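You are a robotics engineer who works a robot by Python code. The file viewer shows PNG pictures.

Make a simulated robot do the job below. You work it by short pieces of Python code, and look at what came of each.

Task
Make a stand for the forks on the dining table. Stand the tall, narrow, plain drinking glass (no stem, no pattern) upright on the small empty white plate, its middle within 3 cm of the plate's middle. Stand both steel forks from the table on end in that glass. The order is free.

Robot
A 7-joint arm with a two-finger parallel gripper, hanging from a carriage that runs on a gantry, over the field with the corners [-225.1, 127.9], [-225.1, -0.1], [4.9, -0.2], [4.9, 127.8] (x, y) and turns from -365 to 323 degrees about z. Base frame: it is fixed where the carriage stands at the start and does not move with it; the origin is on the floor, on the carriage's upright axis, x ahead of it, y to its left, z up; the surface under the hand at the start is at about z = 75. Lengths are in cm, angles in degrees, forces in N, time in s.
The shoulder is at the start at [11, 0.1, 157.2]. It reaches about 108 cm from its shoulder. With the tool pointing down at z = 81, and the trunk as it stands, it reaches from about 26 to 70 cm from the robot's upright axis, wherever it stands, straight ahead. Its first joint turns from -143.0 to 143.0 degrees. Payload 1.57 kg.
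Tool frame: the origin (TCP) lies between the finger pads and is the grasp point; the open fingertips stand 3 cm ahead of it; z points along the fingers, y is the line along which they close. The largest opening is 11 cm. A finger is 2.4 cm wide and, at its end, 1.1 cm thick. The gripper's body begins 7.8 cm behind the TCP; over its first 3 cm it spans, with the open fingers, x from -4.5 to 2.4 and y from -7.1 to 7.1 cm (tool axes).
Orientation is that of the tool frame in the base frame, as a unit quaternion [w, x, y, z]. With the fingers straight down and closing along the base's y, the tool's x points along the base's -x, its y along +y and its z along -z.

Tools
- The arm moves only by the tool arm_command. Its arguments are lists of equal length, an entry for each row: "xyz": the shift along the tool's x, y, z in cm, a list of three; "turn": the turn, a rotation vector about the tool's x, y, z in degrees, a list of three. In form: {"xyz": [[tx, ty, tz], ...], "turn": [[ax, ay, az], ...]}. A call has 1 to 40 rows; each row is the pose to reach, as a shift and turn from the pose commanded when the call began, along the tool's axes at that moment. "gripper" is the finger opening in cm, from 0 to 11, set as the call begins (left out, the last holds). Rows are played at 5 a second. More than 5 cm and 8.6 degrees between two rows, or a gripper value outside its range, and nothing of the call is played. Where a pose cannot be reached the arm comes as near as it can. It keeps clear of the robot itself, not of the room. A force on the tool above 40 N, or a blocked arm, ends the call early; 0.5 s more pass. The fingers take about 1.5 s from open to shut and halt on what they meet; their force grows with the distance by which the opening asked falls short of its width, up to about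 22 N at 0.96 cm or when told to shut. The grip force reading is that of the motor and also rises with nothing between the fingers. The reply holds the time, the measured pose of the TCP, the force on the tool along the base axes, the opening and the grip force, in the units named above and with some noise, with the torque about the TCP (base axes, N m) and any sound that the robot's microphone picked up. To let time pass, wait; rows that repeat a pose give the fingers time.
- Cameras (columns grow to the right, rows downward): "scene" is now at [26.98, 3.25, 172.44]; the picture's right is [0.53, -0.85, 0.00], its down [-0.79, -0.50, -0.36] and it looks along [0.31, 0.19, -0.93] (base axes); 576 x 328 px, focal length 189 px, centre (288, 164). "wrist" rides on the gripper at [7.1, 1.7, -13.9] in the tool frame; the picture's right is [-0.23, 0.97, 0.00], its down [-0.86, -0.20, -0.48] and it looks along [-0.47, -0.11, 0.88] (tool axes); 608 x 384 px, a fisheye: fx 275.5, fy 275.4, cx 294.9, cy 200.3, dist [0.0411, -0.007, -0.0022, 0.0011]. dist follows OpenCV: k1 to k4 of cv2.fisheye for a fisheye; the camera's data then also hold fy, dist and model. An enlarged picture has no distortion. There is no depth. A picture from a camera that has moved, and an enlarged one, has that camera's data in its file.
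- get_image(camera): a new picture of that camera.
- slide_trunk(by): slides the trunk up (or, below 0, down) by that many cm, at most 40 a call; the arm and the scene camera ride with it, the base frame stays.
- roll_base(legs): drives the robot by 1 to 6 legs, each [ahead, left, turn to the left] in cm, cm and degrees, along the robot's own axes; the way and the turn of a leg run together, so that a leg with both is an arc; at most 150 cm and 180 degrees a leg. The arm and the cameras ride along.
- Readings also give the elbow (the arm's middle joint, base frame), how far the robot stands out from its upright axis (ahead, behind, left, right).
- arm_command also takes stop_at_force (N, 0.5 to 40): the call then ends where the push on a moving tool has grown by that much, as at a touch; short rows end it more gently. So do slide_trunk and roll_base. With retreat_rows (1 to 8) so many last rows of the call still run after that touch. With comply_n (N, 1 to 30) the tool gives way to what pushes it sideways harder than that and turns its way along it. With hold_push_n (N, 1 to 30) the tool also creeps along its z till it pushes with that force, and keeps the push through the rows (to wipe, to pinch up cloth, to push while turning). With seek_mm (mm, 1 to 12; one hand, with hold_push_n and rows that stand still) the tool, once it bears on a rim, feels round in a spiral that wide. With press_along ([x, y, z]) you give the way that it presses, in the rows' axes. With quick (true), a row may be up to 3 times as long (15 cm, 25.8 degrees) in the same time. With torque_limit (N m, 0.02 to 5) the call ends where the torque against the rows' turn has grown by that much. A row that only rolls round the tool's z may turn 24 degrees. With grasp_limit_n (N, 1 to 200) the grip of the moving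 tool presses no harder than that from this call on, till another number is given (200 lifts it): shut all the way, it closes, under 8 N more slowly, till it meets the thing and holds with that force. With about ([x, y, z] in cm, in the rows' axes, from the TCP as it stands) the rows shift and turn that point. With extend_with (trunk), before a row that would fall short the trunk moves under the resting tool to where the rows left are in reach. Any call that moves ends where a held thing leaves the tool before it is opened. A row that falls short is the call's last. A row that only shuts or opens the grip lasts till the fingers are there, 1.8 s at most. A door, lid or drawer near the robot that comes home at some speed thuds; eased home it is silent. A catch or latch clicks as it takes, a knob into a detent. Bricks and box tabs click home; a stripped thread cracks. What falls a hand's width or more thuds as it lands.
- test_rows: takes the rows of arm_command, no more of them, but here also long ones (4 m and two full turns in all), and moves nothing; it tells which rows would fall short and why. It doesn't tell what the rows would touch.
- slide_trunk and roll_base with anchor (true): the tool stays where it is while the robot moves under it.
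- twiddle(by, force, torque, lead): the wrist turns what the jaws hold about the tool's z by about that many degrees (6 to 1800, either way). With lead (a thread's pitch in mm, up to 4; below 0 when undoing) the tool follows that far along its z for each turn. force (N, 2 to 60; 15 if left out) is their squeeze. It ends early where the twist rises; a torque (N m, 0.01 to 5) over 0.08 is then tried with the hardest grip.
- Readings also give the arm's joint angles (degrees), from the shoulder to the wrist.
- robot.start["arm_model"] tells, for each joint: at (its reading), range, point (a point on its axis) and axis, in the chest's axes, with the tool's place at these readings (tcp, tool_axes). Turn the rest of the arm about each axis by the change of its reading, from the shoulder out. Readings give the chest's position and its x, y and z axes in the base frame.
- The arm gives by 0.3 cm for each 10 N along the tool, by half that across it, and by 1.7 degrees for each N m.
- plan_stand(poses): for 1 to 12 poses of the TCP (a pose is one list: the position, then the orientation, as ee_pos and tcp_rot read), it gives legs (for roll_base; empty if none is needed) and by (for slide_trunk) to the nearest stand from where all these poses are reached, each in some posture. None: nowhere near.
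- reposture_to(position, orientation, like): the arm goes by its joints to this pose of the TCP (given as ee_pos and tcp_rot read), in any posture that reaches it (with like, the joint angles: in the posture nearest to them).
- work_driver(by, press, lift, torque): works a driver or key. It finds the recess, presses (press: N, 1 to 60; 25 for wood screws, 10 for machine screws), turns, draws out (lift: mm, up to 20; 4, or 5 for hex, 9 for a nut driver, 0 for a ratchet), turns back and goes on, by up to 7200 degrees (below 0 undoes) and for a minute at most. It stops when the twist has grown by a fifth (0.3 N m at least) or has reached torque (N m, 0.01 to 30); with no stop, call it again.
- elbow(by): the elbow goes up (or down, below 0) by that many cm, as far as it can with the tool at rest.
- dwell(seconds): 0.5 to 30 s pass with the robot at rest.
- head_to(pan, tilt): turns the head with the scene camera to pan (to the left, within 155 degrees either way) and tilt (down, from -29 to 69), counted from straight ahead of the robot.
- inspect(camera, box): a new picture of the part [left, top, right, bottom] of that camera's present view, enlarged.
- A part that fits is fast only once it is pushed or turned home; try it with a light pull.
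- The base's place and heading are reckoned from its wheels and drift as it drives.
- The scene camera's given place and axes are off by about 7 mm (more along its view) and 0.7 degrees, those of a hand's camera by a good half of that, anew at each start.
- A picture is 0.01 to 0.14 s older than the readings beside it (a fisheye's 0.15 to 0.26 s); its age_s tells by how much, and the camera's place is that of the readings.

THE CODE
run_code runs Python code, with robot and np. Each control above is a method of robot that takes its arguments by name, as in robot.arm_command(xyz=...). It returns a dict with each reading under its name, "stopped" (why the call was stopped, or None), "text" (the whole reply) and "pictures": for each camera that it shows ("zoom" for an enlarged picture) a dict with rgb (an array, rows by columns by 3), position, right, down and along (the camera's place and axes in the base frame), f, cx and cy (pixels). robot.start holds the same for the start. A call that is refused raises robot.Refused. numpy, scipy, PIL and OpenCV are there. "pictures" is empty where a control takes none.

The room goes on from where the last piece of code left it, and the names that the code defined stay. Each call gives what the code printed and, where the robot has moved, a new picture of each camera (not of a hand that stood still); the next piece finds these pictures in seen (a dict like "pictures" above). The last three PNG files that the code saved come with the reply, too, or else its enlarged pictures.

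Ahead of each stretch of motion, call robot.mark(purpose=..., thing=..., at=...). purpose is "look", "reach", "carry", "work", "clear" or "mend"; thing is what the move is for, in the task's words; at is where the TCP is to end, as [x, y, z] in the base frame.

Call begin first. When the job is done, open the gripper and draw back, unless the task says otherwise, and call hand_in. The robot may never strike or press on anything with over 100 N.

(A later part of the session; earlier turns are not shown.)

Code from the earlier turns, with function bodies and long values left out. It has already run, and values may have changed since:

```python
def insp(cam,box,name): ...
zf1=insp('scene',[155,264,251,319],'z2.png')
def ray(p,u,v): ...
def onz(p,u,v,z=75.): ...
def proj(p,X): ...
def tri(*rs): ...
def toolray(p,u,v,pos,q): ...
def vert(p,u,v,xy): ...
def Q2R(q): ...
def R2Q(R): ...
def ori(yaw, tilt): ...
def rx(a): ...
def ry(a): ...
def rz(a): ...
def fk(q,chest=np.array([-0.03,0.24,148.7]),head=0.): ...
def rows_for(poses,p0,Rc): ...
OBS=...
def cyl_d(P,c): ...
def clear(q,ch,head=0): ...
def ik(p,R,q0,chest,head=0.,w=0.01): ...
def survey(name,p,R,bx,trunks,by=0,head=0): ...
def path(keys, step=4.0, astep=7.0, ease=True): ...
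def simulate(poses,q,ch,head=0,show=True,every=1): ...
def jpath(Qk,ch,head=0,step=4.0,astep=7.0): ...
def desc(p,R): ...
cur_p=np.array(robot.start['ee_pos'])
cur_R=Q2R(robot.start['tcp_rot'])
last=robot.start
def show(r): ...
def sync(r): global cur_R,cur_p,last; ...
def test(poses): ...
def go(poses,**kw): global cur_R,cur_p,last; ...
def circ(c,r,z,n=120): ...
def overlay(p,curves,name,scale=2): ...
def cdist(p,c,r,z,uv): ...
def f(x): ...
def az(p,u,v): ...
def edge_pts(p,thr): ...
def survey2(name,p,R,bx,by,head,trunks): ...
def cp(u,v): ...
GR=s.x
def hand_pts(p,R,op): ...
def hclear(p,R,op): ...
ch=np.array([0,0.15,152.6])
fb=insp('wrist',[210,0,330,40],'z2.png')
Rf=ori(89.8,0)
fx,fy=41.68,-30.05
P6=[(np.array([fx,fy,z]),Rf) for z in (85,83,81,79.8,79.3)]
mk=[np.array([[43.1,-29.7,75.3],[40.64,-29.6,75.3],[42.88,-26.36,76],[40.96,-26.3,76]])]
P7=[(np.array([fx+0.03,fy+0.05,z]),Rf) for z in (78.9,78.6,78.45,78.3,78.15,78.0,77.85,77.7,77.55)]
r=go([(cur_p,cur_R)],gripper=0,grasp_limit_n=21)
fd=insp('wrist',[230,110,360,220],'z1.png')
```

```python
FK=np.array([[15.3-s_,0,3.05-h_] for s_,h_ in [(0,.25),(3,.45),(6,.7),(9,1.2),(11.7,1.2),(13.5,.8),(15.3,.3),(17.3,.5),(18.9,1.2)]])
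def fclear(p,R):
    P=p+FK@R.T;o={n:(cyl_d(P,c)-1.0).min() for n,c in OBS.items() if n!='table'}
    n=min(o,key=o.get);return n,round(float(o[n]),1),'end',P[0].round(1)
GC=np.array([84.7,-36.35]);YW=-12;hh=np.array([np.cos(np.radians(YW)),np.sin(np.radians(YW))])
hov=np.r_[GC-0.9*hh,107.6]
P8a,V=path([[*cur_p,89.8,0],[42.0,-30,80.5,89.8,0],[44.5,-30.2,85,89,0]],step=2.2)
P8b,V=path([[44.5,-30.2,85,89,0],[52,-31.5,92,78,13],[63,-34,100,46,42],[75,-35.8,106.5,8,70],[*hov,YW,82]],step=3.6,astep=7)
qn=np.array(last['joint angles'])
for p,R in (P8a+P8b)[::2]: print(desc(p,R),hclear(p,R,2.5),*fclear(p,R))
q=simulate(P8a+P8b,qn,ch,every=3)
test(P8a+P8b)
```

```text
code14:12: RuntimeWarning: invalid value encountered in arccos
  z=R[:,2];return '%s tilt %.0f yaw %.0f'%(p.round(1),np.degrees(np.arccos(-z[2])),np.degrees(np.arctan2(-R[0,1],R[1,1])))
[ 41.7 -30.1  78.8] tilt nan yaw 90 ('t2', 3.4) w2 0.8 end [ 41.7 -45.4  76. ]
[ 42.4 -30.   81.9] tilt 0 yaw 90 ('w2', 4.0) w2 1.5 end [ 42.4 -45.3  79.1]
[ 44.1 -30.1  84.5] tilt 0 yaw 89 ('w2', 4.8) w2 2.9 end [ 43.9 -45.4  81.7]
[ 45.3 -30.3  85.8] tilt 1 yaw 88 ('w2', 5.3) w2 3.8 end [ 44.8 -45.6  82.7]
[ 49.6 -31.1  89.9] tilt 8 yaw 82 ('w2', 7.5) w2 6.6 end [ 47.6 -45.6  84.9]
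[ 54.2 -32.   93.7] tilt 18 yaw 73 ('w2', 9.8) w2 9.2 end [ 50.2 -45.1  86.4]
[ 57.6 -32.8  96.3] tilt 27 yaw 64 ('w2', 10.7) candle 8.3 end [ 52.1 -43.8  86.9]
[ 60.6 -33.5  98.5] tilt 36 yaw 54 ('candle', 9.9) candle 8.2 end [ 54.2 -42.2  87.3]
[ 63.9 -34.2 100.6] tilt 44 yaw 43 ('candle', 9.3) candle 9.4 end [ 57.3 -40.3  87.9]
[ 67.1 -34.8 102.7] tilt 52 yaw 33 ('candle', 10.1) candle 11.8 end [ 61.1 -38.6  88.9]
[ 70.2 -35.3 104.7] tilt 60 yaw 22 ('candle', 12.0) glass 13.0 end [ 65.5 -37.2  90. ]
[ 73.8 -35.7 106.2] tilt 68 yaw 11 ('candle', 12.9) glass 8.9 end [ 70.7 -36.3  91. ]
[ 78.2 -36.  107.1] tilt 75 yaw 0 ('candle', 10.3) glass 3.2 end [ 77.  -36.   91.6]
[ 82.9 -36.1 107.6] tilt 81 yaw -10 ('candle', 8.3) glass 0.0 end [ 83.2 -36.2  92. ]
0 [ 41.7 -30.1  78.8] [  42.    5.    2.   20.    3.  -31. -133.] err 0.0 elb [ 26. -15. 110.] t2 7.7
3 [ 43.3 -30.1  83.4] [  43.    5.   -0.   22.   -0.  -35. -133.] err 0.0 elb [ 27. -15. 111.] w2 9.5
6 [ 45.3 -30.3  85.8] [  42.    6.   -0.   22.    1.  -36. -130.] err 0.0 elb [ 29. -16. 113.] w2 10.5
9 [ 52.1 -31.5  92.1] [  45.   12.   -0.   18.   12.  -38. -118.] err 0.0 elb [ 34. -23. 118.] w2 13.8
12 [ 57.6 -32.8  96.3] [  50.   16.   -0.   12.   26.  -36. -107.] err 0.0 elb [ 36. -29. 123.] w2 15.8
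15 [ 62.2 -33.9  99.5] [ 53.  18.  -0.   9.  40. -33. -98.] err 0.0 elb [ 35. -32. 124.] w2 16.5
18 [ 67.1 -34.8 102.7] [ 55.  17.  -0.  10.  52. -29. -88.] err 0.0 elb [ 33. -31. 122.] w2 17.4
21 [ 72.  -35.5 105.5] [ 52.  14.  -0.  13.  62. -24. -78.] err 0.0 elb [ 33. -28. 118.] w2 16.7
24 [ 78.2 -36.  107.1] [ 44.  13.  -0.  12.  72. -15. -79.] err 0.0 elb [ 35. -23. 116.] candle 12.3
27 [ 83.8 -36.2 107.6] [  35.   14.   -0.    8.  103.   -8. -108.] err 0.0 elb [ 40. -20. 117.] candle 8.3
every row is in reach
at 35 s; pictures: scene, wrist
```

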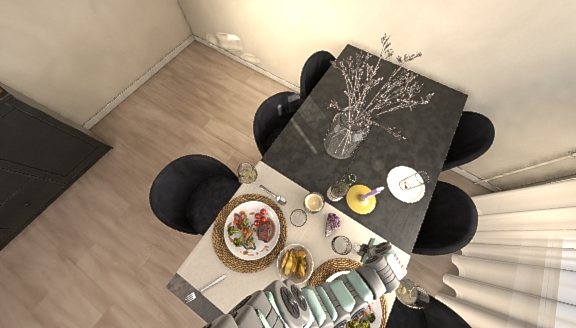

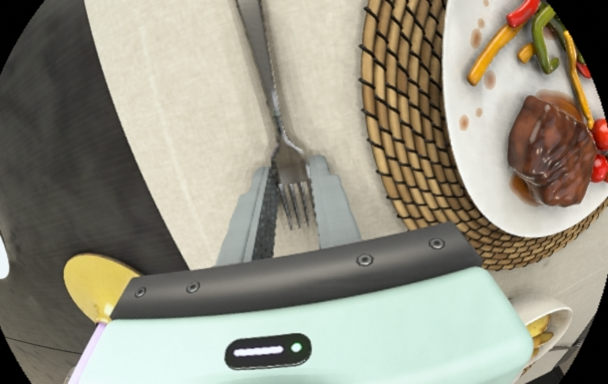

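```python
def desc(p,R):
    z=R[:,2];return '%s tilt %.0f yaw %.0f'%(p.round(1),np.degrees(np.arccos(np.clip(-z[2],-1,1))),np.degrees(np.arctan2(-R[0,1],R[1,1])))
Wref=robot.get_image(camera='wrist')['pictures']['wrist']
robot.mark(purpose='carry',thing='steel fork (by the wine glass)',at=[84.5,-36.3,92.6])
r=go(P8a)
fe=insp('wrist',[190,0,390,230],'z1.png')
```

```text
{'t': 36.7, 'stopped': None, 'ee_pos': [44.65, -30.36, 84.96], 'force': [0.5, 0.9, -0.4], 'ft_torque': [0.02, -0.03, 0.0], 'opening': 2.43, 'grasp_force': 22.4, 'joint angles': [22.6, 4.9, 17.5, 20.9, 34.2, -33.1, -115.2], 'elbow': [25.2, -20.69, 114.45], 'chest position': [0.02, 0.05, 152.77], 'robot x, y, heading': [-0.09, -0.21, -0.2]} [ 44.6 -30.4  85. ] tilt 0 yaw 89
["joints allow a turn about the tool's z of: [320.0, -60.0]"]
dev [ 0.15 -0.16 -0.04] [ 0.08  0.08 -0.13]
z1.png (608, 608, 3) {'position': array([ 43.13, -37.42,  98.84]), 'right': array([-0.97,  0.25,  0.  ]), 'down': array([0.22, 0.85, 0.48]), 'along': array([ 0.12,  0.47, -0.88]), 'f': 590.5, 'cx': 318.3, 'cy': 541.0, 'age_s': 0.186}
at 37 s; pictures: scene, wrist, z1.png
```

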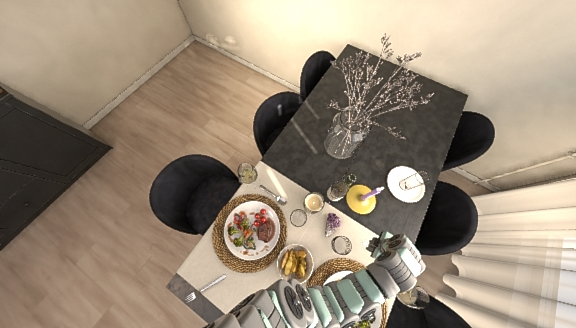

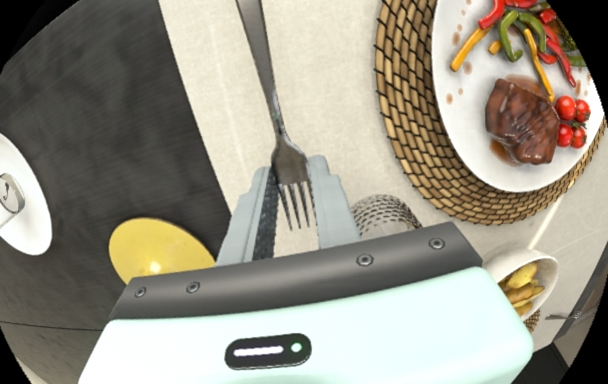

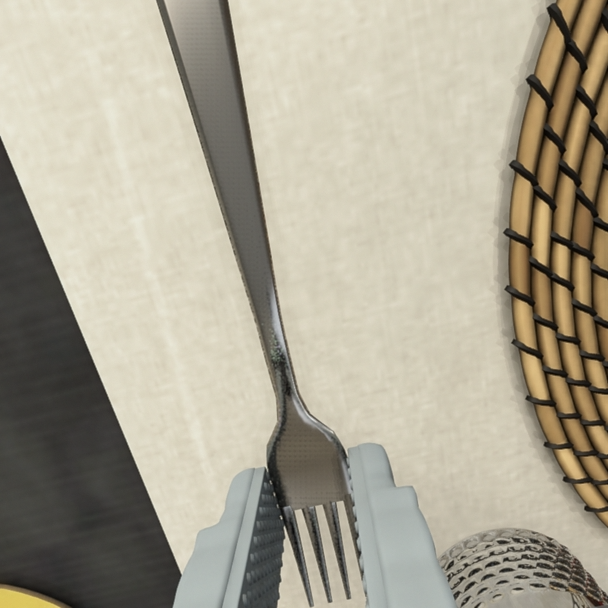

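```python
e0=insp('wrist',[200,0,300,20],'z2.png');pose_e0=(np.array(last['ee_pos']),Q2R(last['tcp_rot']))
hov=np.r_[GC-0.9*hh,108.3]
P8b,V=path([[44.5,-30.2,85,89,0],[52,-31.5,92,78,13],[63,-34,100.5,46,42],[75,-35.8,107.5,8,70],[*hov,YW,82]],step=3.6,astep=7)
if test(P8b):
    r=go(P8b)
    qn=np.array(r['joint angles']);print(clear(qn,ch),clear(qn,ch-[0,0,15.5]))
    e1=insp('wrist',[170,0,350,60],'z1.png')
    es=insp('scene',[375,150,471,205],'z3.png')
```

```text
z2.png (608, 608, 3) {'position': array([ 43.13, -37.42,  98.84]), 'right': array([-0.97,  0.25,  0.  ]), 'down': array([0.22, 0.85, 0.48]), 'along': array([ 0.12,  0.47, -0.88]), 'f': 1346.3, 'cx': 577.9, 'cy': 1420.4, 'age_s': 0.186}
every row is in reach
{'t': 41.6, 'stopped': None, 'ee_pos': [83.8, -36.34, 108.47], 'force': [-0.5, 0.0, -0.5], 'ft_torque': [-0.06, 0.0, -0.01], 'opening': 2.43, 'grasp_force': 21.6, 'joint angles': [43.3, 14.2, -5.4, 8.5, 91.7, -7.4, -103.8], 'elbow': [39.5, -19.72, 116.94], 'chest position': [0.01, 0.05, 152.77], 'robot x, y, heading': [-0.09, -0.21, -0.2]} [ 83.8 -36.3 108.5] tilt 82 yaw -12
["joints allow a turn about the tool's z of: [340.0, -70.0]"]
dev [-0.02 -0.18  0.17] [ 0.05  0.15 -0.3 ]
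('candle', np.float64(8.7)) ('candle', np.float64(5.0))
z1.png (608, 608, 3) {'position': array([ 69.86, -31.59, 103.19]), 'right': array([0.24, 0.94, 0.22]), 'down': array([-0.39, -0.12,  0.91]), 'along': array([ 0.89, -0.3 ,  0.34]), 'f': 734.9, 'cx': 430.2, 'cy': 852.9, 'age_s': 0.187}
z3.png (328, 576, 3) {'position': array([ 26.98,   3.25, 176.48]), 'right': array([ 0.53, -0.85, -0.  ]), 'down': array([-0.79, -0.5 , -0.36]), 'along': array([ 0.31,  0.19, -0.93]), 'f': 1129.6, 'cx': -517.1, 'cy': 83.5, 'age_s': 0.135}
at 42 s; pictures: scene, wrist, z2.png, z1.png, z3.png
```

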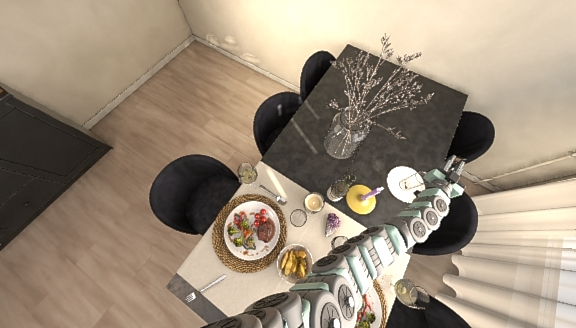

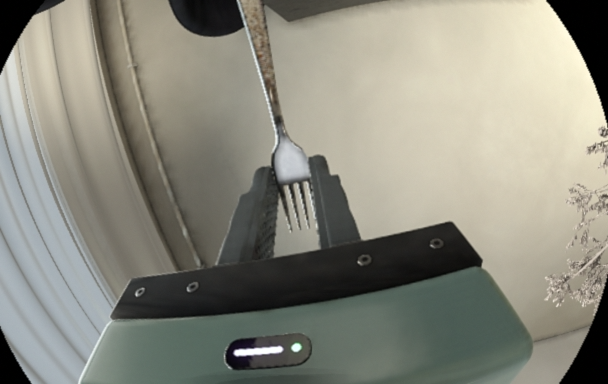

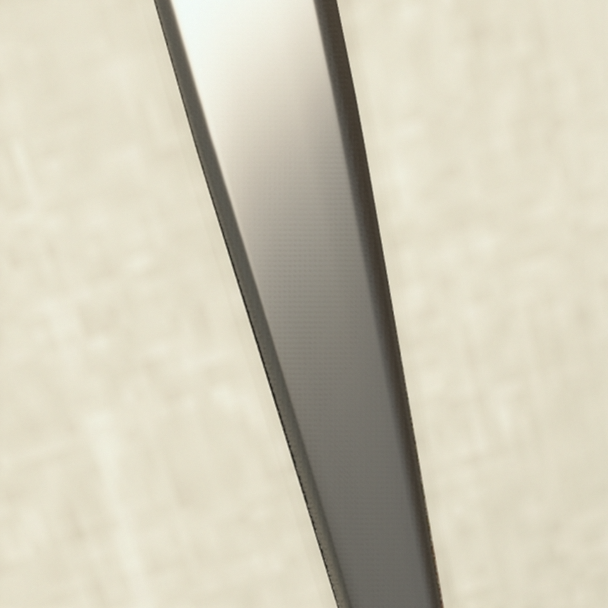

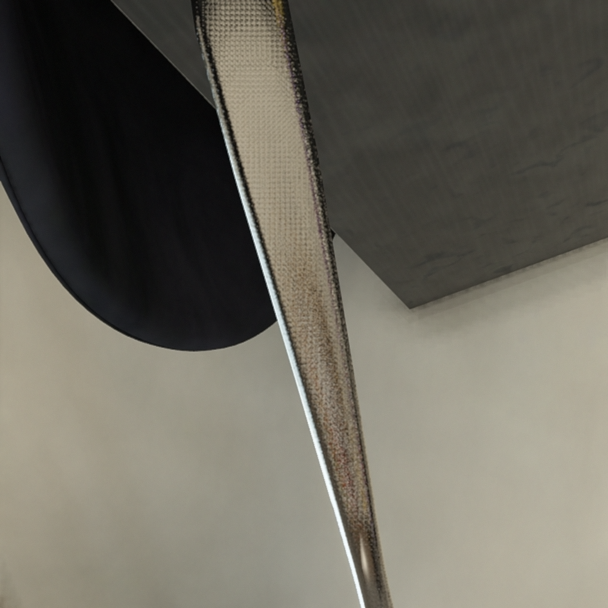

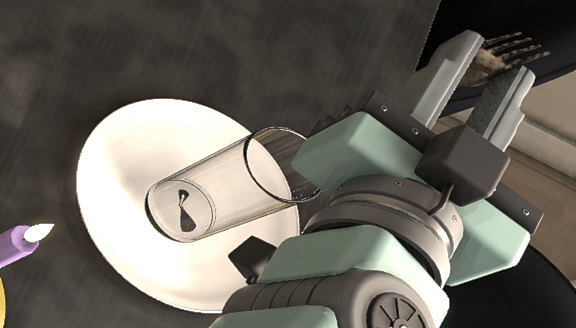

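```python
e2=insp('wrist',[60,0,420,6],'z1.png')
pe=np.array(last['ee_pos']);Re=Q2R(last['tcp_rot'])
overlay(e2,[circ(GR[:2],3.19,GR[3]),pe+FK@Re.T],'z1.png')
print(pe+FK[0]@Re.T)
```

```text
z1.png (608, 608, 3) {'position': array([ 69.86, -31.59, 103.19]), 'right': array([0.24, 0.94, 0.22]), 'down': array([-0.39, -0.12,  0.91]), 'along': array([ 0.89, -0.3 ,  0.34]), 'f': 302.0, 'cx': 430.5, 'cy': 614.8, 'age_s': 0.187}
[ 84.39 -36.46  92.93]
at 42 s; pictures: z1.png
```

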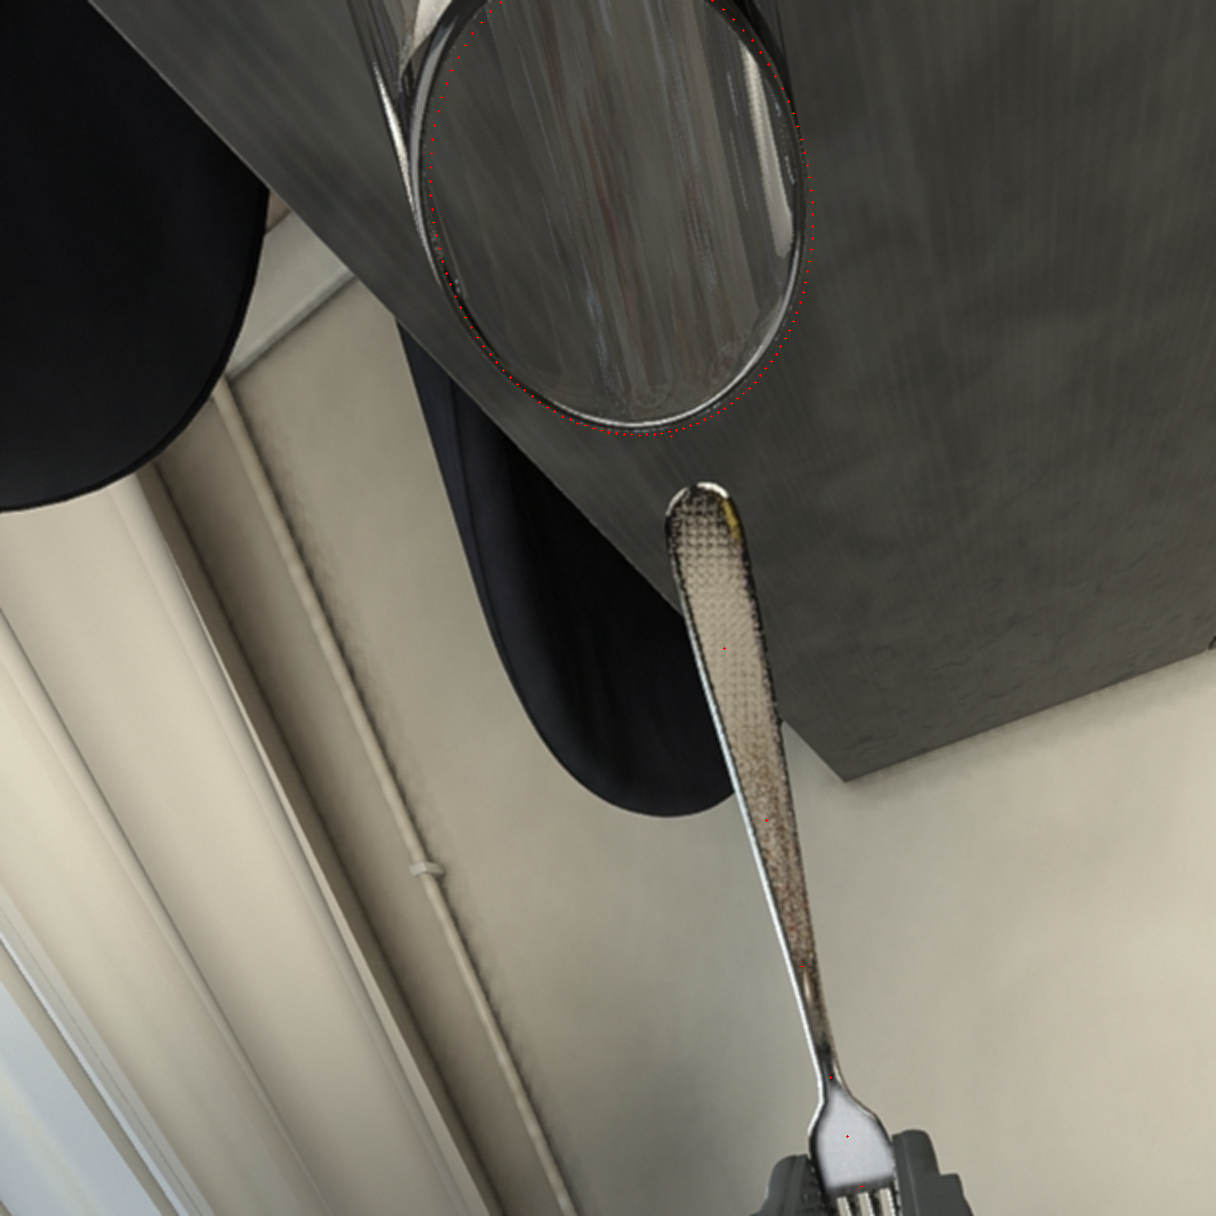

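```python
robot.mark(purpose='carry',thing='steel fork (by the wine glass)',at=[84.5,-36.4,92.6])
r=robot.slide_trunk(by=-14.5);show(r);sync(r)
e3=insp('wrist',[110,0,420,200],'z1.png')
pe=np.array(last['ee_pos']);Re=Q2R(last['tcp_rot'])
overlay(e3,[circ(GR[:2],3.19,GR[3]),circ(GR[:2],2.65,77.0),pe+FK@Re.T],'z1.png')
print(pe+FK@Re.T)
```

```text
{'t': 44.0, 'stopped': None, 'ee_pos': [83.85, -36.42, 93.84], 'force': [-0.4, -0.2, -0.8], 'ft_torque': [0.0, -0.04, -0.05], 'opening': 2.43, 'grasp_force': 21.0, 'joint angles': [41.3, 14.3, -4.2, 8.3, 95.1, -7.4, -105.6], 'elbow': [39.84, -19.58, 102.59], 'chest position': [-0.03, 0.18, 138.48], 'robot x, y, heading': [-0.09, -0.21, -0.2]} [ 83.8 -36.4  93.8] tilt 82 yaw -12
z1.png (608, 608, 3) {'position': array([ 70.  , -31.52,  88.69]), 'right': array([0.24, 0.95, 0.22]), 'down': array([-0.39, -0.12,  0.91]), 'along': array([ 0.89, -0.3 ,  0.34]), 'f': 390.8, 'cx': 378.4, 'cy': 509.1, 'age_s': 0.194}
[[ 84.43 -36.57  78.3 ]
 [ 84.66 -36.61  81.3 ]
 [ 84.83 -36.65  84.3 ]
 [ 84.76 -36.63  87.34]
 [ 85.14 -36.71  90.01]
 [ 85.78 -36.84  91.74]
 [ 86.51 -37.    93.45]
 [ 86.59 -37.02  95.46]
 [ 86.14 -36.92  97.14]]
at 44 s; pictures: scene, wrist, z1.png
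```

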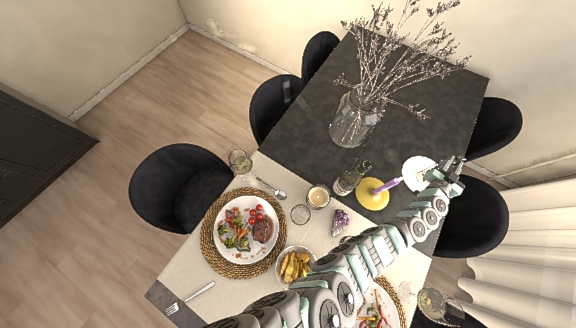

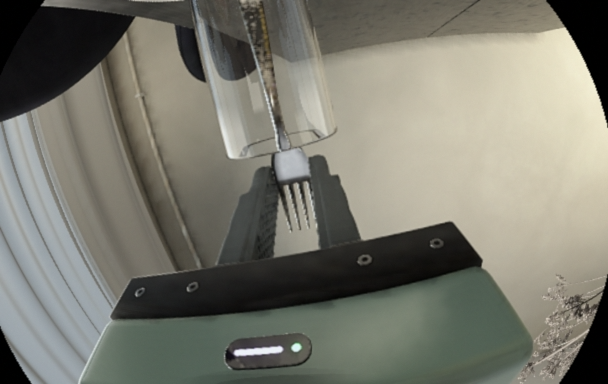

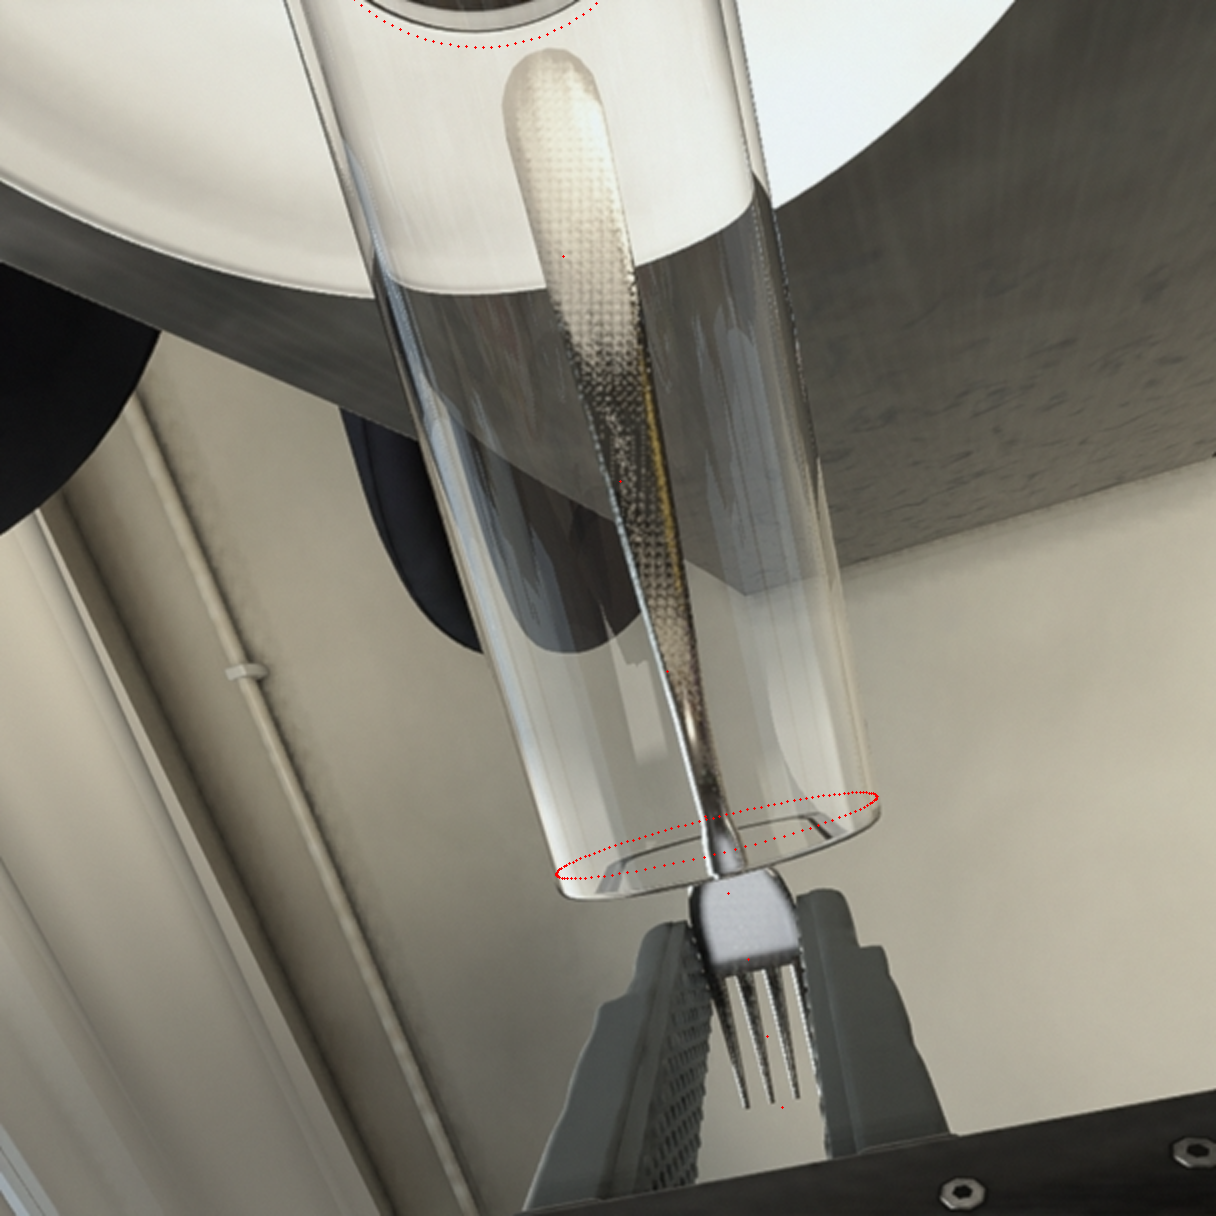

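```python
Ri=ori(YW,82);p0=cur_p.copy();p1=np.r_[p0[:2]+1.0*hh,92.6]
P9=[(p0+(p1-p0)*np.array([a,a,b]),Ri) for a,b in [(.3,.15),(.65,.35),(.9,.55),(1,.72),(1,.87),(1,1)]]
if test(P9):
    r=go(P9,stop_at_force=2)
    e3=insp('wrist',[80,0,440,130],'z1.png')
    e4=insp('wrist',[215,100,365,240],'z2.png')
```

```text
every row is in reach
{'t': 45.8, 'stopped': "stopped in row 6: the force on the tool changed by as much as was asked; the commanded pose now lies on the row's line, as far along as the tool got", 'ee_pos': [84.98, -36.47, 92.85], 'force': [0.0, 0.5, -0.2], 'ft_torque': [0.01, 0.01, 0.0], 'opening': 2.43, 'grasp_force': 21.9, 'joint angles': [41.1, 15.9, -3.9, 5.5, 110.7, -8.0, -121.6], 'elbow': [41.07, -20.49, 103.6], 'chest position': [-0.02, 0.18, 138.47], 'robot x, y, heading': [-0.09, -0.21, -0.2]} [ 85.  -36.5  92.8] tilt 82 yaw -12
["joints allow a turn about the tool's z of: [340.0, -50.0]", "stopped in row 6: the force on the tool changed by as much as was asked; the commanded pose now lies on the row's line, as far along as the tool got"]
z1.png (608, 608, 3) {'position': array([ 70.89, -31.9 ,  87.79]), 'right': array([0.23, 0.95, 0.22]), 'down': array([-0.39, -0.12,  0.91]), 'along': array([ 0.89, -0.29,  0.34]), 'f': 316.3, 'cx': 385.8, 'cy': 525.2, 'age_s': 0.204}
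z2.png (608, 608, 3) {'position': array([ 70.89, -31.9 ,  87.79]), 'right': array([0.23, 0.95, 0.22]), 'down': array([-0.39, -0.12,  0.91]), 'along': array([ 0.89, -0.29,  0.34]), 'f': 1047.9, 'cx': 324.6, 'cy': 430.0, 'age_s': 0.204}
at 46 s; pictures: scene, wrist, z1.png, z2.png
```

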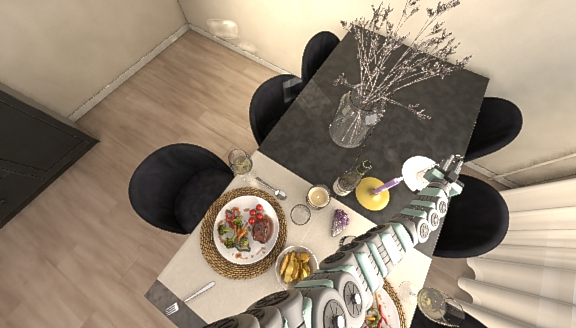

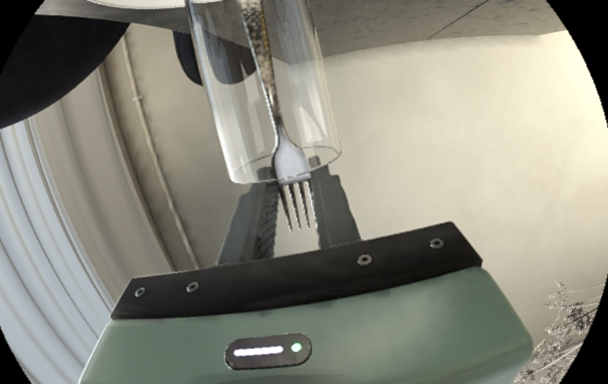

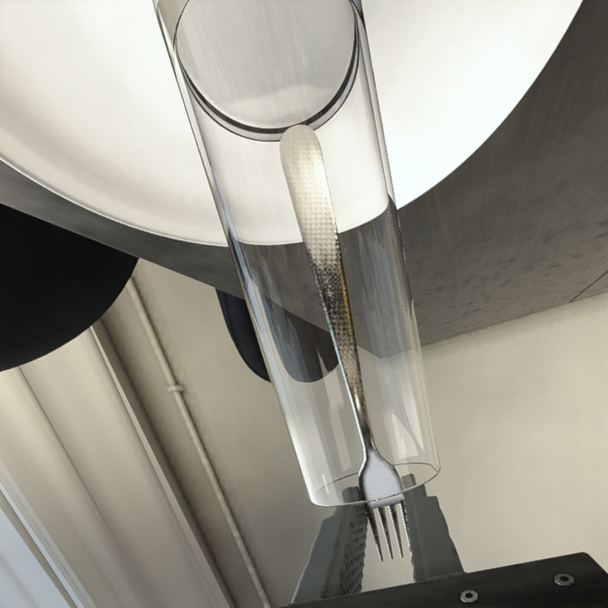

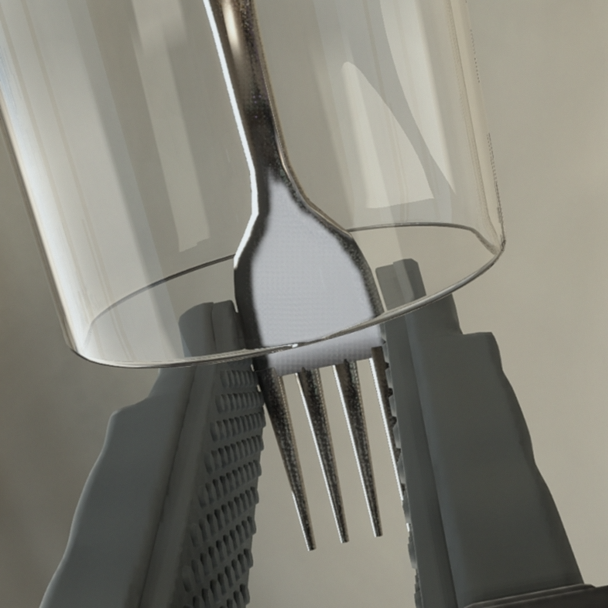

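```python
robot.mark(purpose='clear',thing='steel fork (by the wine glass)',at=[85,-36.5,107])
r=go([(cur_p,cur_R)],gripper=4.6,grasp_limit_n=200)
e3=insp('wrist',[80,0,440,200],'z1.png')
```

```text
{'t': 46.7, 'stopped': None, 'ee_pos': [84.97, -36.48, 92.85], 'force': [-0.5, 0.2, 0.4], 'ft_torque': [0.03, -0.02, 0.02], 'opening': 4.62, 'grasp_force': 0.0, 'joint angles': [41.1, 15.9, -3.9, 5.5, 110.7, -8.0, -121.7], 'elbow': [41.07, -20.49, 103.6], 'chest position': [-0.02, 0.18, 138.48], 'robot x, y, heading': [-0.09, -0.21, -0.2]} [ 85.  -36.5  92.8] tilt 82 yaw -12
['mean force: [0.02, -0.08, 0.28]', "joints allow a turn about the tool's z of: [340.0, -50.0]"]
dev [-0.01 -0.01  0.  ] [0. 0. 0.]
z1.png (608, 608, 3) {'position': array([ 70.89, -31.9 ,  87.79]), 'right': array([0.23, 0.95, 0.22]), 'down': array([-0.39, -0.12,  0.91]), 'along': array([ 0.89, -0.29,  0.34]), 'f': 316.3, 'cx': 385.8, 'cy': 484.0, 'age_s': 0.187}
at 47 s; pictures: scene, wrist, z1.png
```

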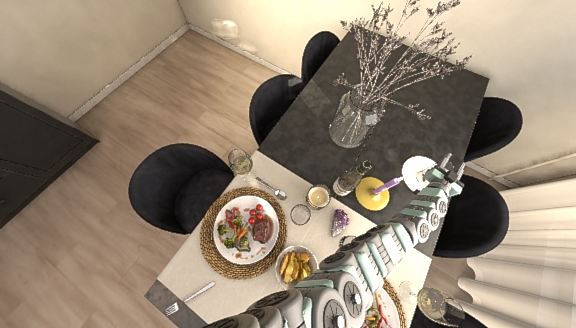

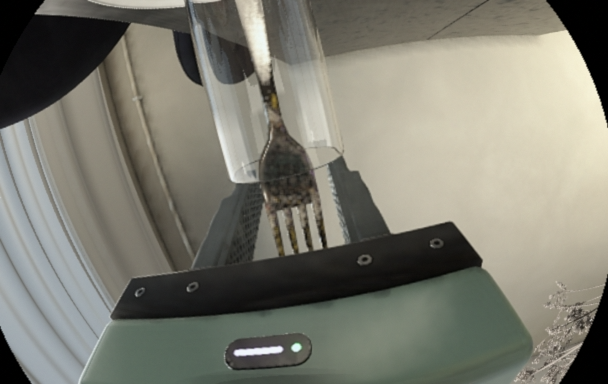

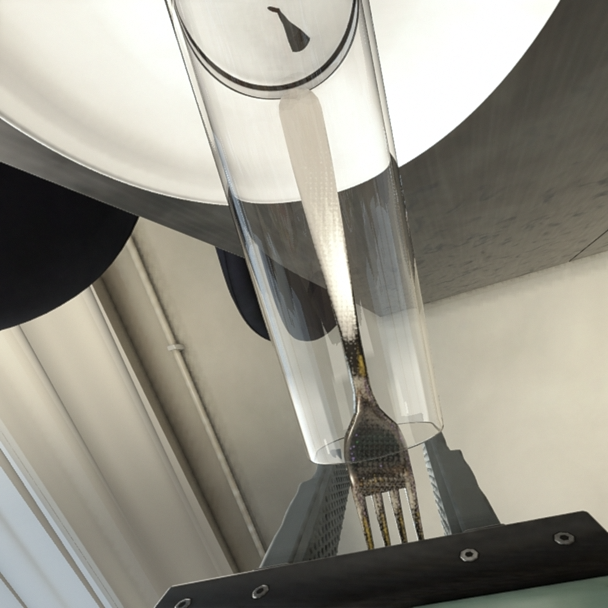

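```python
s1=insp('scene',[145,268,241,323],'z1.png')
print(onz(zf1,407,78,75.4),onz(zf1,207,205,75.3),onz(zf1,153,240,76))
F1=np.array([-16.6,26.3]);Y1=152.6
ch=np.array([0,0.15,152.9]);qn=np.array(last['joint angles'])
qe=ik(np.r_[F1,86],ori(Y1,0),np.array([-136,-1,0,27,0,-36,-17.]),ch,w=0.05)[0];print(qe)
Qk=[qn,[32,10,-2,22,55,-21,-62],[12,5,0,34,10,-35,-12],[-20,1,0,35,0,-36,-3],[-70,-1,0,34,0,-37,-8],[-115,-1,0,30,0,-37,-14],qe]
P10,Q10=jpath(Qk,ch,step=4.6,astep=8)
print(len(P10))
for (p,R),q in list(zip(P10,Q10))[::2]: print(desc(p,R),q.round(0),*clear(q,ch),hclear(p,R,4.6))
```

```text
z1.png (328, 576, 3) {'position': array([ 26.98,   3.25, 162.24]), 'right': array([ 0.53, -0.85,  0.  ]), 'down': array([-0.79, -0.5 , -0.36]), 'along': array([ 0.31,  0.19, -0.93]), 'f': 1129.6, 'cx': 854.5, 'cy': -620.2, 'age_s': 0.136}
[-2.34 19.1  75.4 ] [-16.31  26.27  75.3 ] [-19.6   27.91  76.  ]
[-136.54    0.78   -0.01   27.92   -0.03  -38.    -16.08]
41
[ 85.  -36.1 108.8] tilt 83 yaw -11 [  41.   16.   -4.    6.  109.   -8. -119.] candle 8.9 ('candle', 9.2)
[ 85.7 -32.5 115.6] tilt 90 yaw -3 [  40.   14.   -3.   10.   97.  -11. -107.] candle 11.5 ('candle', 10.1)
[ 85.3 -25.5 121.1] tilt 92 yaw 7 [ 38.  13.  -3.  14.  82. -14. -91.] candle 14.4 ('candle', 11.1)
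[ 83.1 -17.1 122.6] tilt 85 yaw 18 [ 34.  11.  -2.  20.  64. -19. -72.] candle 16.7 ('candle', 12.0)
[ 79.1 -12.  120.7] tilt 70 yaw 22 [ 29.   9.  -1.  25.  43. -25. -49.] neck 16.7 ('neck', 12.4)
[ 74.7 -10.9 119.4] tilt 57 yaw 16 [ 23.   7.  -1.  30.  27. -30. -30.] neck 17.0 ('neck', 11.8)
[ 69.9  -7.5 116.6] tilt 48 yaw 6 [ 14.   5.  -0.  34.  12. -35. -14.] neck 15.8 ('neck', 10.9)
[ 67.2  -0.1 112.5] tilt 43 yaw 7 [  3.   4.   0.  35.   5. -35.  -8.] neck 13.3 ('neck', 8.0)
[ 64.1   7.7 109.3] tilt 39 yaw 12 [ -7.   2.   0.  35.   2. -36.  -5.] neck 14.0 ('neck', 9.5)
[ 60.2  15.3 106.7] tilt 36 yaw 20 [-17.   1.   0.  35.   0. -36.  -3.] neck 17.7 ('neck', 14.8)
[ 55.5  22.7 104.7] tilt 33 yaw 30 [-27.   1.   0.  35.   0. -36.  -3.] w1 20.5 ('w1', 13.0)
[ 49.6  29.  102.6] tilt 30 yaw 40 [-37.   0.   0.  35.   0. -36.  -4.] w1 16.3 ('w1', 4.4)
[ 42.6  34.3 100.6] tilt 27 yaw 52 [-47.  -0.   0.  35.   0. -37.  -5.] w1 13.8 ('w1', 0.4)
[34.9 38.4 98.8] tilt 24 yaw 64 [-58.  -1.   0.  34.   0. -37.  -7.] w1 13.0 ('w1', -1.2)
[26.6 41.5 97.4] tilt 22 yaw 77 [-69.  -1.   0.  34.   0. -37.  -8.] w1 15.1 ('w1', 7.5)
[17.9 43.  95.8] tilt 20 yaw 90 [-81.  -1.   0.  33.   0. -37.  -9.] w1 19.4 ('w1', 16.1)
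[ 9.5 42.1 93.1] tilt 16 yaw 103 [-92.  -1.   0.  32.   0. -37. -11.] table 23.3 ('w1', 22.7)
[ 1.6 39.  90.1] tilt 11 yaw 116 [-104.   -1.    0.   31.    0.  -37.  -13.] table 20.6 ('w1', 29.6)
[-5.3 34.2 87.2] tilt 6 yaw 130 [-116.   -1.   -0.   30.   -0.  -37.  -14.] table 17.9 ('w1', 36.3)
[-12.6  29.2  86. ] tilt 2 yaw 145 [-129.   -0.   -0.   29.   -0.  -38.  -15.] table 16.8 ('w1', 42.8)
[-16.6  26.3  86. ] tilt 0 yaw 153 [-137.    1.   -0.   28.   -0.  -38.  -16.] table 16.8 ('w1', 46.6)
at 47 s; pictures: z1.png
```

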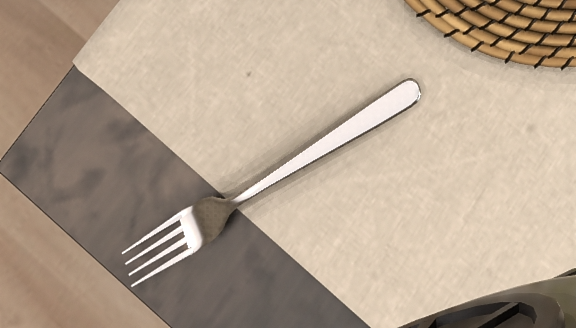

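```python
r=robot.slide_trunk(by=14.5);show(r);sync(r)
ch=np.array([0,0.15,r['chest position'][2]]);qn=np.array(r['joint angles'])
e5=insp('wrist',[40,0,440,6],'z1.png')
OBS['glass']=(84.0,-36.3,5,96.5)
F1=np.array([-16.0,26.2]);Y1=152.9
K10=[[*cur_p,-12,82],[75,-31,111,-15,68],[67.5,-15,115,-12,55],[64,3,113.5,3,53],[54,23,109.5,28,52],[36,37,106,56,48],[14,41,99,86,33],[-5,34,90.5,124,14],[*F1,86,Y1,0]]
P10,V=path(K10,step=4.7,astep=8)
print(len(P10))
q=simulate(P10,qn,ch,every=3);print([hclear(p,R,4.6) for p,R in P10[::2]])
test(P10)
```

```text
{'t': 49.1, 'stopped': None, 'ee_pos': [84.9, -36.47, 107.3], 'force': [-0.2, 0.2, -0.3], 'ft_torque': [0.03, 0.01, -0.04], 'opening': 4.62, 'grasp_force': 0.1, 'joint angles': [41.3, 15.8, -4.1, 5.6, 110.0, -8.0, -121.2], 'elbow': [40.52, -20.39, 117.58], 'chest position': [0.02, 0.1, 152.97], 'robot x, y, heading': [-0.09, -0.21, -0.2]} [ 84.9 -36.5 107.3] tilt 82 yaw -12
z1.png (608, 608, 3) {'position': array([ 70.81, -31.88, 102.25]), 'right': array([0.23, 0.95, 0.22]), 'down': array([-0.39, -0.12,  0.91]), 'along': array([ 0.89, -0.3 ,  0.34]), 'f': 213.6, 'cx': 457.9, 'cy': 457.9, 'age_s': 0.201}
37
0 [ 83.4 -36.  107.8] [ 34.  14.   0.   9.  91.  -7. -94.] err 0.0 elb [ 39. -19. 117.] candle 8.7
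3 [ 73.6 -29.3 111.7] [ 32.   6.  -0.  25.  19. -19. -18.] err 0.0 elb [ 32. -13. 115.] candle 12.7
6 [ 68.1 -17.1 114.9] [ 20.   3.   0.  33.   6. -29.  -5.] err 0.0 elb [ 30.  -7. 116.] neck 13.7
9 [ 65.4  -3.6 114.3] [  4.   0.   0.  36.   0. -31.  -0.] err 0.0 elb [ 27.  -1. 116.] neck 13.2
12 [ 61.7   9.6 112.5] [-11.  -2.  -2.  37.  -3. -30.  -2.] err 0.6 elb [ 24.   4. 115.] neck 16.4
13 [ 59.8  13.7 111.6] [-16.  -2.  -2.  37.  -3. -29.  -2.] err 0.8 elb [ 23.   4. 114.] neck 18.2
14 [ 57.6  17.6 110.7] [-21.  -3.  -1.  37.  -2. -29.  -1.] err 0.9 elb [ 21.   5. 114.] neck 20.4
15 [ 55.2  21.4 109.9] [-26.  -4.  -0.  37.  -1. -28.  -0.] err 0.9 elb [ 20.   5. 113.] w1 21.9
16 [ 52.3  25.  109.1] [-31.  -4.   0.  37.   1. -28.   0.] err 1.0 elb [ 19.   5. 113.] w1 19.9
17 [ 49.2  28.3 108.4] [-36.  -5.   0.  37.   1. -27.   0.] err 1.2 elb [ 18.   5. 113.] w1 18.2
18 [ 45.8  31.3 107.9] [-42.  -5.  -0.  37.  -0. -27.  -0.] err 1.3 elb [ 17.   5. 113.] w1 17.0
19 [ 42.1  34.  107.2] [-48.  -5.  -0.  37.  -1. -27.  -0.] err 1.5 elb [ 16.   6. 112.] w1 16.3
20 [ 38.1  36.2 106.5] [-53.  -6.  -0.  37.  -0. -27.  -0.] err 1.7 elb [ 15.   5. 112.] w1 16.0
21 [ 33.8  37.6 105.5] [-58.  -6.   1.  37.   2. -27.   0.] err 1.9 elb [ 14.   5. 112.] w1 16.0
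22 [ 29.5  38.8 104.3] [-64.  -6.   1.  37.   2. -28.   0.] err 1.9 elb [ 14.   5. 112.] w1 16.7
23 [ 25.2  39.7 102.9] [-70.  -6.   0.  37.   0. -29.   0.] err 1.7 elb [ 13.   5. 112.] w1 18.0
24 [ 20.9  40.5 101.5] [-77.  -6.  -1.  37.  -2. -30.  -1.] err 1.2 elb [ 12.   6. 112.] w1 19.8
25 [ 16.6  40.9 100. ] [-83.  -6.  -1.  37.  -2. -32.  -1.] err 0.4 elb [ 11.   6. 112.] w1 22.0
27 [ 8.4 40.2 96.7] [-92.  -5.   0.  36.   2. -34.  -3.] err 0.0 elb [ 11.   7. 112.] table 23.6
30 [-1.9 35.7 91.9] [-107.   -4.    0.   34.    3.  -36.   -8.] err 0.0 elb [  8.   9. 111.] table 21.9
33 [-10.7  30.5  88.1] [-124.   -2.    0.   31.    2.  -37.  -13.] err 0.0 elb [  4.  11. 111.] table 18.8
36 [-16.   26.2  86. ] [-136.    0.    0.   28.    0.  -38.  -17.] err 0.0 elb [ -0.  11. 111.] table 16.8
[('candle', 7.8), ('candle', 5.7), ('candle', 10.1), ('neck', 8.8), ('neck', 8.4), ('neck', 7.3), ('neck', 11.5), ('neck', 18.0), ('w1', 12.9), ('w1', 8.3), ('w1', 6.8), ('w1', 6.3), ('w1', 12.8), ('w1', 20.9), ('w1', 26.3), ('w1', 32.1), ('w1', 38.3), ('w1', 43.2), ('w1', 46.0)]
would fall short: row 11, 12, 13, 14, 15, 16, 17, 18, 19, 20, 21, 22, 23, 24, 25, 26, 27, 28, 29, 30, 31, 32, 33, 34, 35, 36, 37 (row 11: joint 4 at its end (1 is at the shoulder); short by 1.2 cm and 1.0 degrees; another posture of the arm reaches the last pose; with extend_with the robot looks for a place from which the rows are in reach)
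at 49 s; pictures: scene, wrist, z1.png
```

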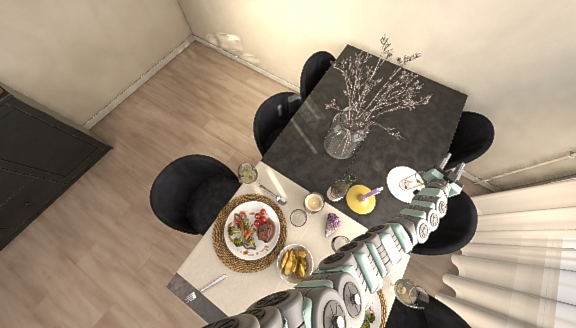

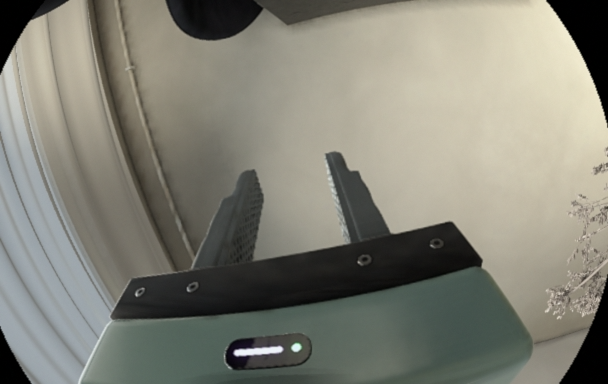

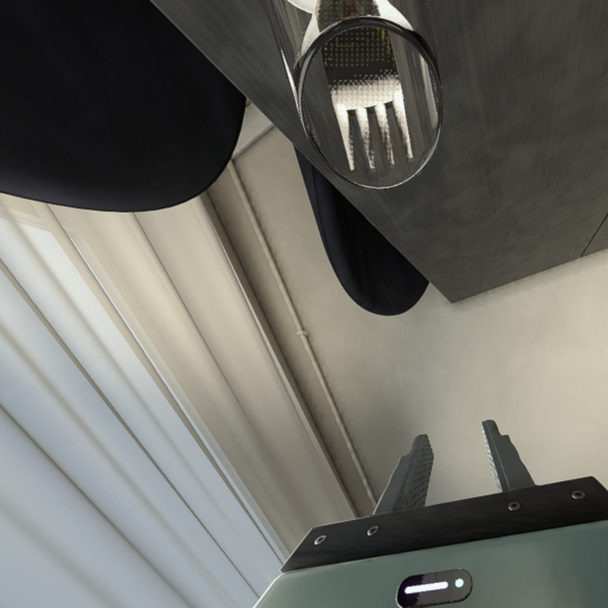

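```python
K10=[[*cur_p,-12,82],[76.5,-31.5,113,-15,70],[69,-15,116,-12,56],[67.3,3,115,3,53],[58.5,25,111,28,51],[39,41.5,107.5,56,46],[14,44.5,99.5,86,31],[-6,35.5,90.5,124,13],[*F1,86,Y1,0]]
P10,V=path(K10,step=4.75,astep=8)
print(len(P10))
q=simulate(P10,qn,ch,every=4);print([hclear(p,R,4.6) for p,R in P10[::2]])
print([desc(p,R) for p,R in P10[4:14]])
test(P10)
```

```text
38
0 [ 83.6 -36.  108.2] [ 34.  14.   0.  10.  90.  -7. -94.] err 0.0 elb [ 39. -19. 117.] candle 8.9
4 [ 72.4 -25.2 114.9] [ 28.   5.   0.  29.  13. -23. -11.] err 0.0 elb [ 32. -11. 116.] neck 15.4
8 [ 68.2  -7.3 115.8] [  8.   2.   0.  35.   0. -31.  -0.] err 0.0 elb [ 30.  -2. 117.] neck 13.6
12 [ 65.3  11.  113.9] [-11.   1.   0.  36.  -0. -31.   0.] err 0.0 elb [ 28.   4. 116.] neck 17.2
16 [ 56.9  27.3 110.6] [-30.  -1.   0.  36.   1. -30.  -1.] err 0.0 elb [ 24.   8. 114.] w1 21.5
20 [ 43.3  39.8 108.3] [-51.  -2.   0.  36.  -1. -31.   1.] err 0.0 elb [ 19.  11. 114.] w1 17.8
24 [ 25.8  43.7 103.7] [-71.  -4.   0.  37.   0. -32.   0.] err 0.0 elb [ 14.  10. 113.] w1 19.3
28 [ 8.4 43.5 97.2] [-93.  -3.   0.  35.   1. -35.  -2.] err 0.0 elb [ 10.  12. 112.] table 23.8
32 [-5.8 35.6 90.6] [-113.   -2.    0.   32.    2.  -36.   -9.] err 0.0 elb [  6.  11. 111.] table 20.9
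36 [-15.3  27.1  86.3] [-134.    0.    0.   29.    0.  -38.  -16.] err 0.0 elb [  0.  11. 111.] table 17.1
37 [-16.   26.2  86. ] [-136.    0.    0.   28.    0.  -38.  -17.] err 0.0 elb [ -0.  11. 111.] table 16.8
[('candle', 8.0), ('candle', 6.9), ('candle', 11.0), ('neck', 8.9), ('neck', 9.1), ('neck', 10.3), ('vase', 13.4), ('vase', 17.6), ('w1', 16.3), ('w1', 11.2), ('w1', 9.2), ('w1', 7.6), ('w1', 10.8), ('w1', 17.8), ('w1', 24.2), ('w1', 29.9), ('w1', 36.1), ('w1', 41.1), ('w1', 45.2)]
['[ 72.4 -25.2 114.9] tilt 63 yaw -14', '[ 70.6 -21.  115.6] tilt 59 yaw -14', '[ 69.3 -16.5 116. ] tilt 57 yaw -12', '[ 68.6 -11.9 116. ] tilt 55 yaw -11', '[ 68.2  -7.3 115.8] tilt 54 yaw -7', '[ 67.9  -2.6 115.5] tilt 54 yaw -3', '[ 67.4   2.  115.1] tilt 53 yaw 2', '[ 66.6   6.6 114.6] tilt 53 yaw 7', '[ 65.3  11.  113.9] tilt 52 yaw 11', '[ 63.6  15.3 113.1] tilt 52 yaw 16']
would fall short: row 23, 25 (row 23: joint 4 at its end (1 is at the shoulder); short by 1.2 cm and 1.0 degrees; another posture of the arm reaches the last pose; with extend_with the robot looks for a place from which the rows are in reach)
at 49 s; pictures: scene, wrist
```

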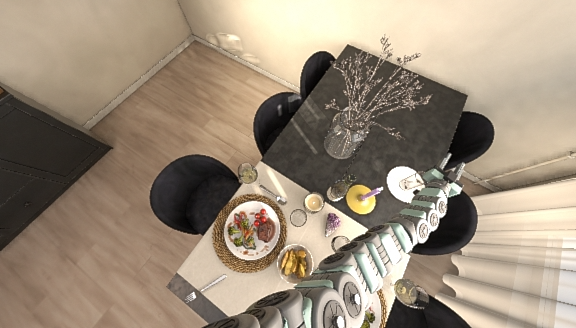

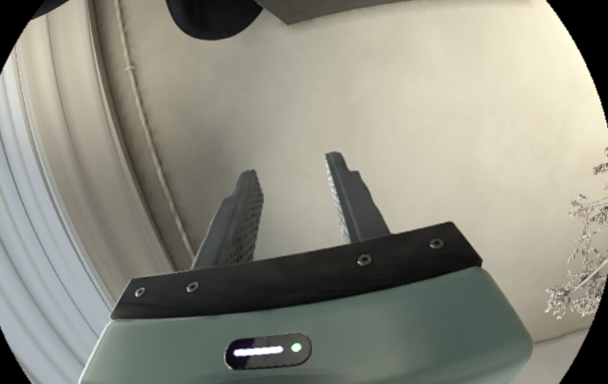

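```python
K10=[[*cur_p,-12,82],[76.5,-31.5,113,-15,70],[69,-15,116,-12,56],[67.3,3,115,3,53],[59,25,111,28,51],[42,42.5,107,54,45],[27,47,102.5,71,37],[12,45.5,97.5,89,28],[-6,35.8,90,124,12],[*F1,86,Y1,0]]
P10,V=path(K10,step=4.75,astep=8)
print(len(P10),min(hclear(p,R,4.6)[1] for p,R in P10))
if test(P10):
    robot.mark(purpose='reach',thing='steel fork (at the table end)',at=[*F1.tolist(),78.1])
    r=go(P10)
    print(clear(np.array(r['joint angles']),ch))
    fa=insp('wrist',[180,20,400,240],'z1.png')
    fb=insp('wrist',[190,0,330,40],'z2.png')
```

```text
39 6.6
every row is in reach
{'t': 57.6, 'stopped': None, 'ee_pos': [-15.98, 26.18, 85.77], 'force': [0.1, 0.7, -0.7], 'ft_torque': [0.05, 0.0, 0.0], 'opening': 4.62, 'grasp_force': 0.0, 'joint angles': [-141.5, 0.4, 8.4, 27.8, 17.8, -37.2, -4.9], 'elbow': [2.46, 14.33, 111.51], 'chest position': [0.05, 0.14, 153.03], 'robot x, y, heading': [-0.09, -0.21, -0.2]} [-16.   26.2  85.8] tilt 0 yaw 153
["joints allow a turn about the tool's z of: [220.0, -160.0]"]
dev [ 0.02 -0.02 -0.23] [ 0.45 -0.11  0.03]
('table', np.float64(16.5))
z1.png (608, 608, 3) {'position': array([-10.48,  21.39,  99.49]), 'right': array([-0.65, -0.76, -0.01]), 'down': array([-0.67,  0.57,  0.48]), 'along': array([-0.36,  0.32, -0.88]), 'f': 625.0, 'cx': 319.0, 'cy': 506.6, 'age_s': 0.199}
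z2.png (608, 608, 3) {'position': array([-10.48,  21.39,  99.49]), 'right': array([-0.65, -0.76, -0.01]), 'down': array([-0.67,  0.57,  0.48]), 'along': array([-0.36,  0.32, -0.88]), 'f': 961.3, 'cx': 461.0, 'cy': 1057.3, 'age_s': 0.199}
at 58 s; pictures: scene, wrist, z1.png, z2.png
```

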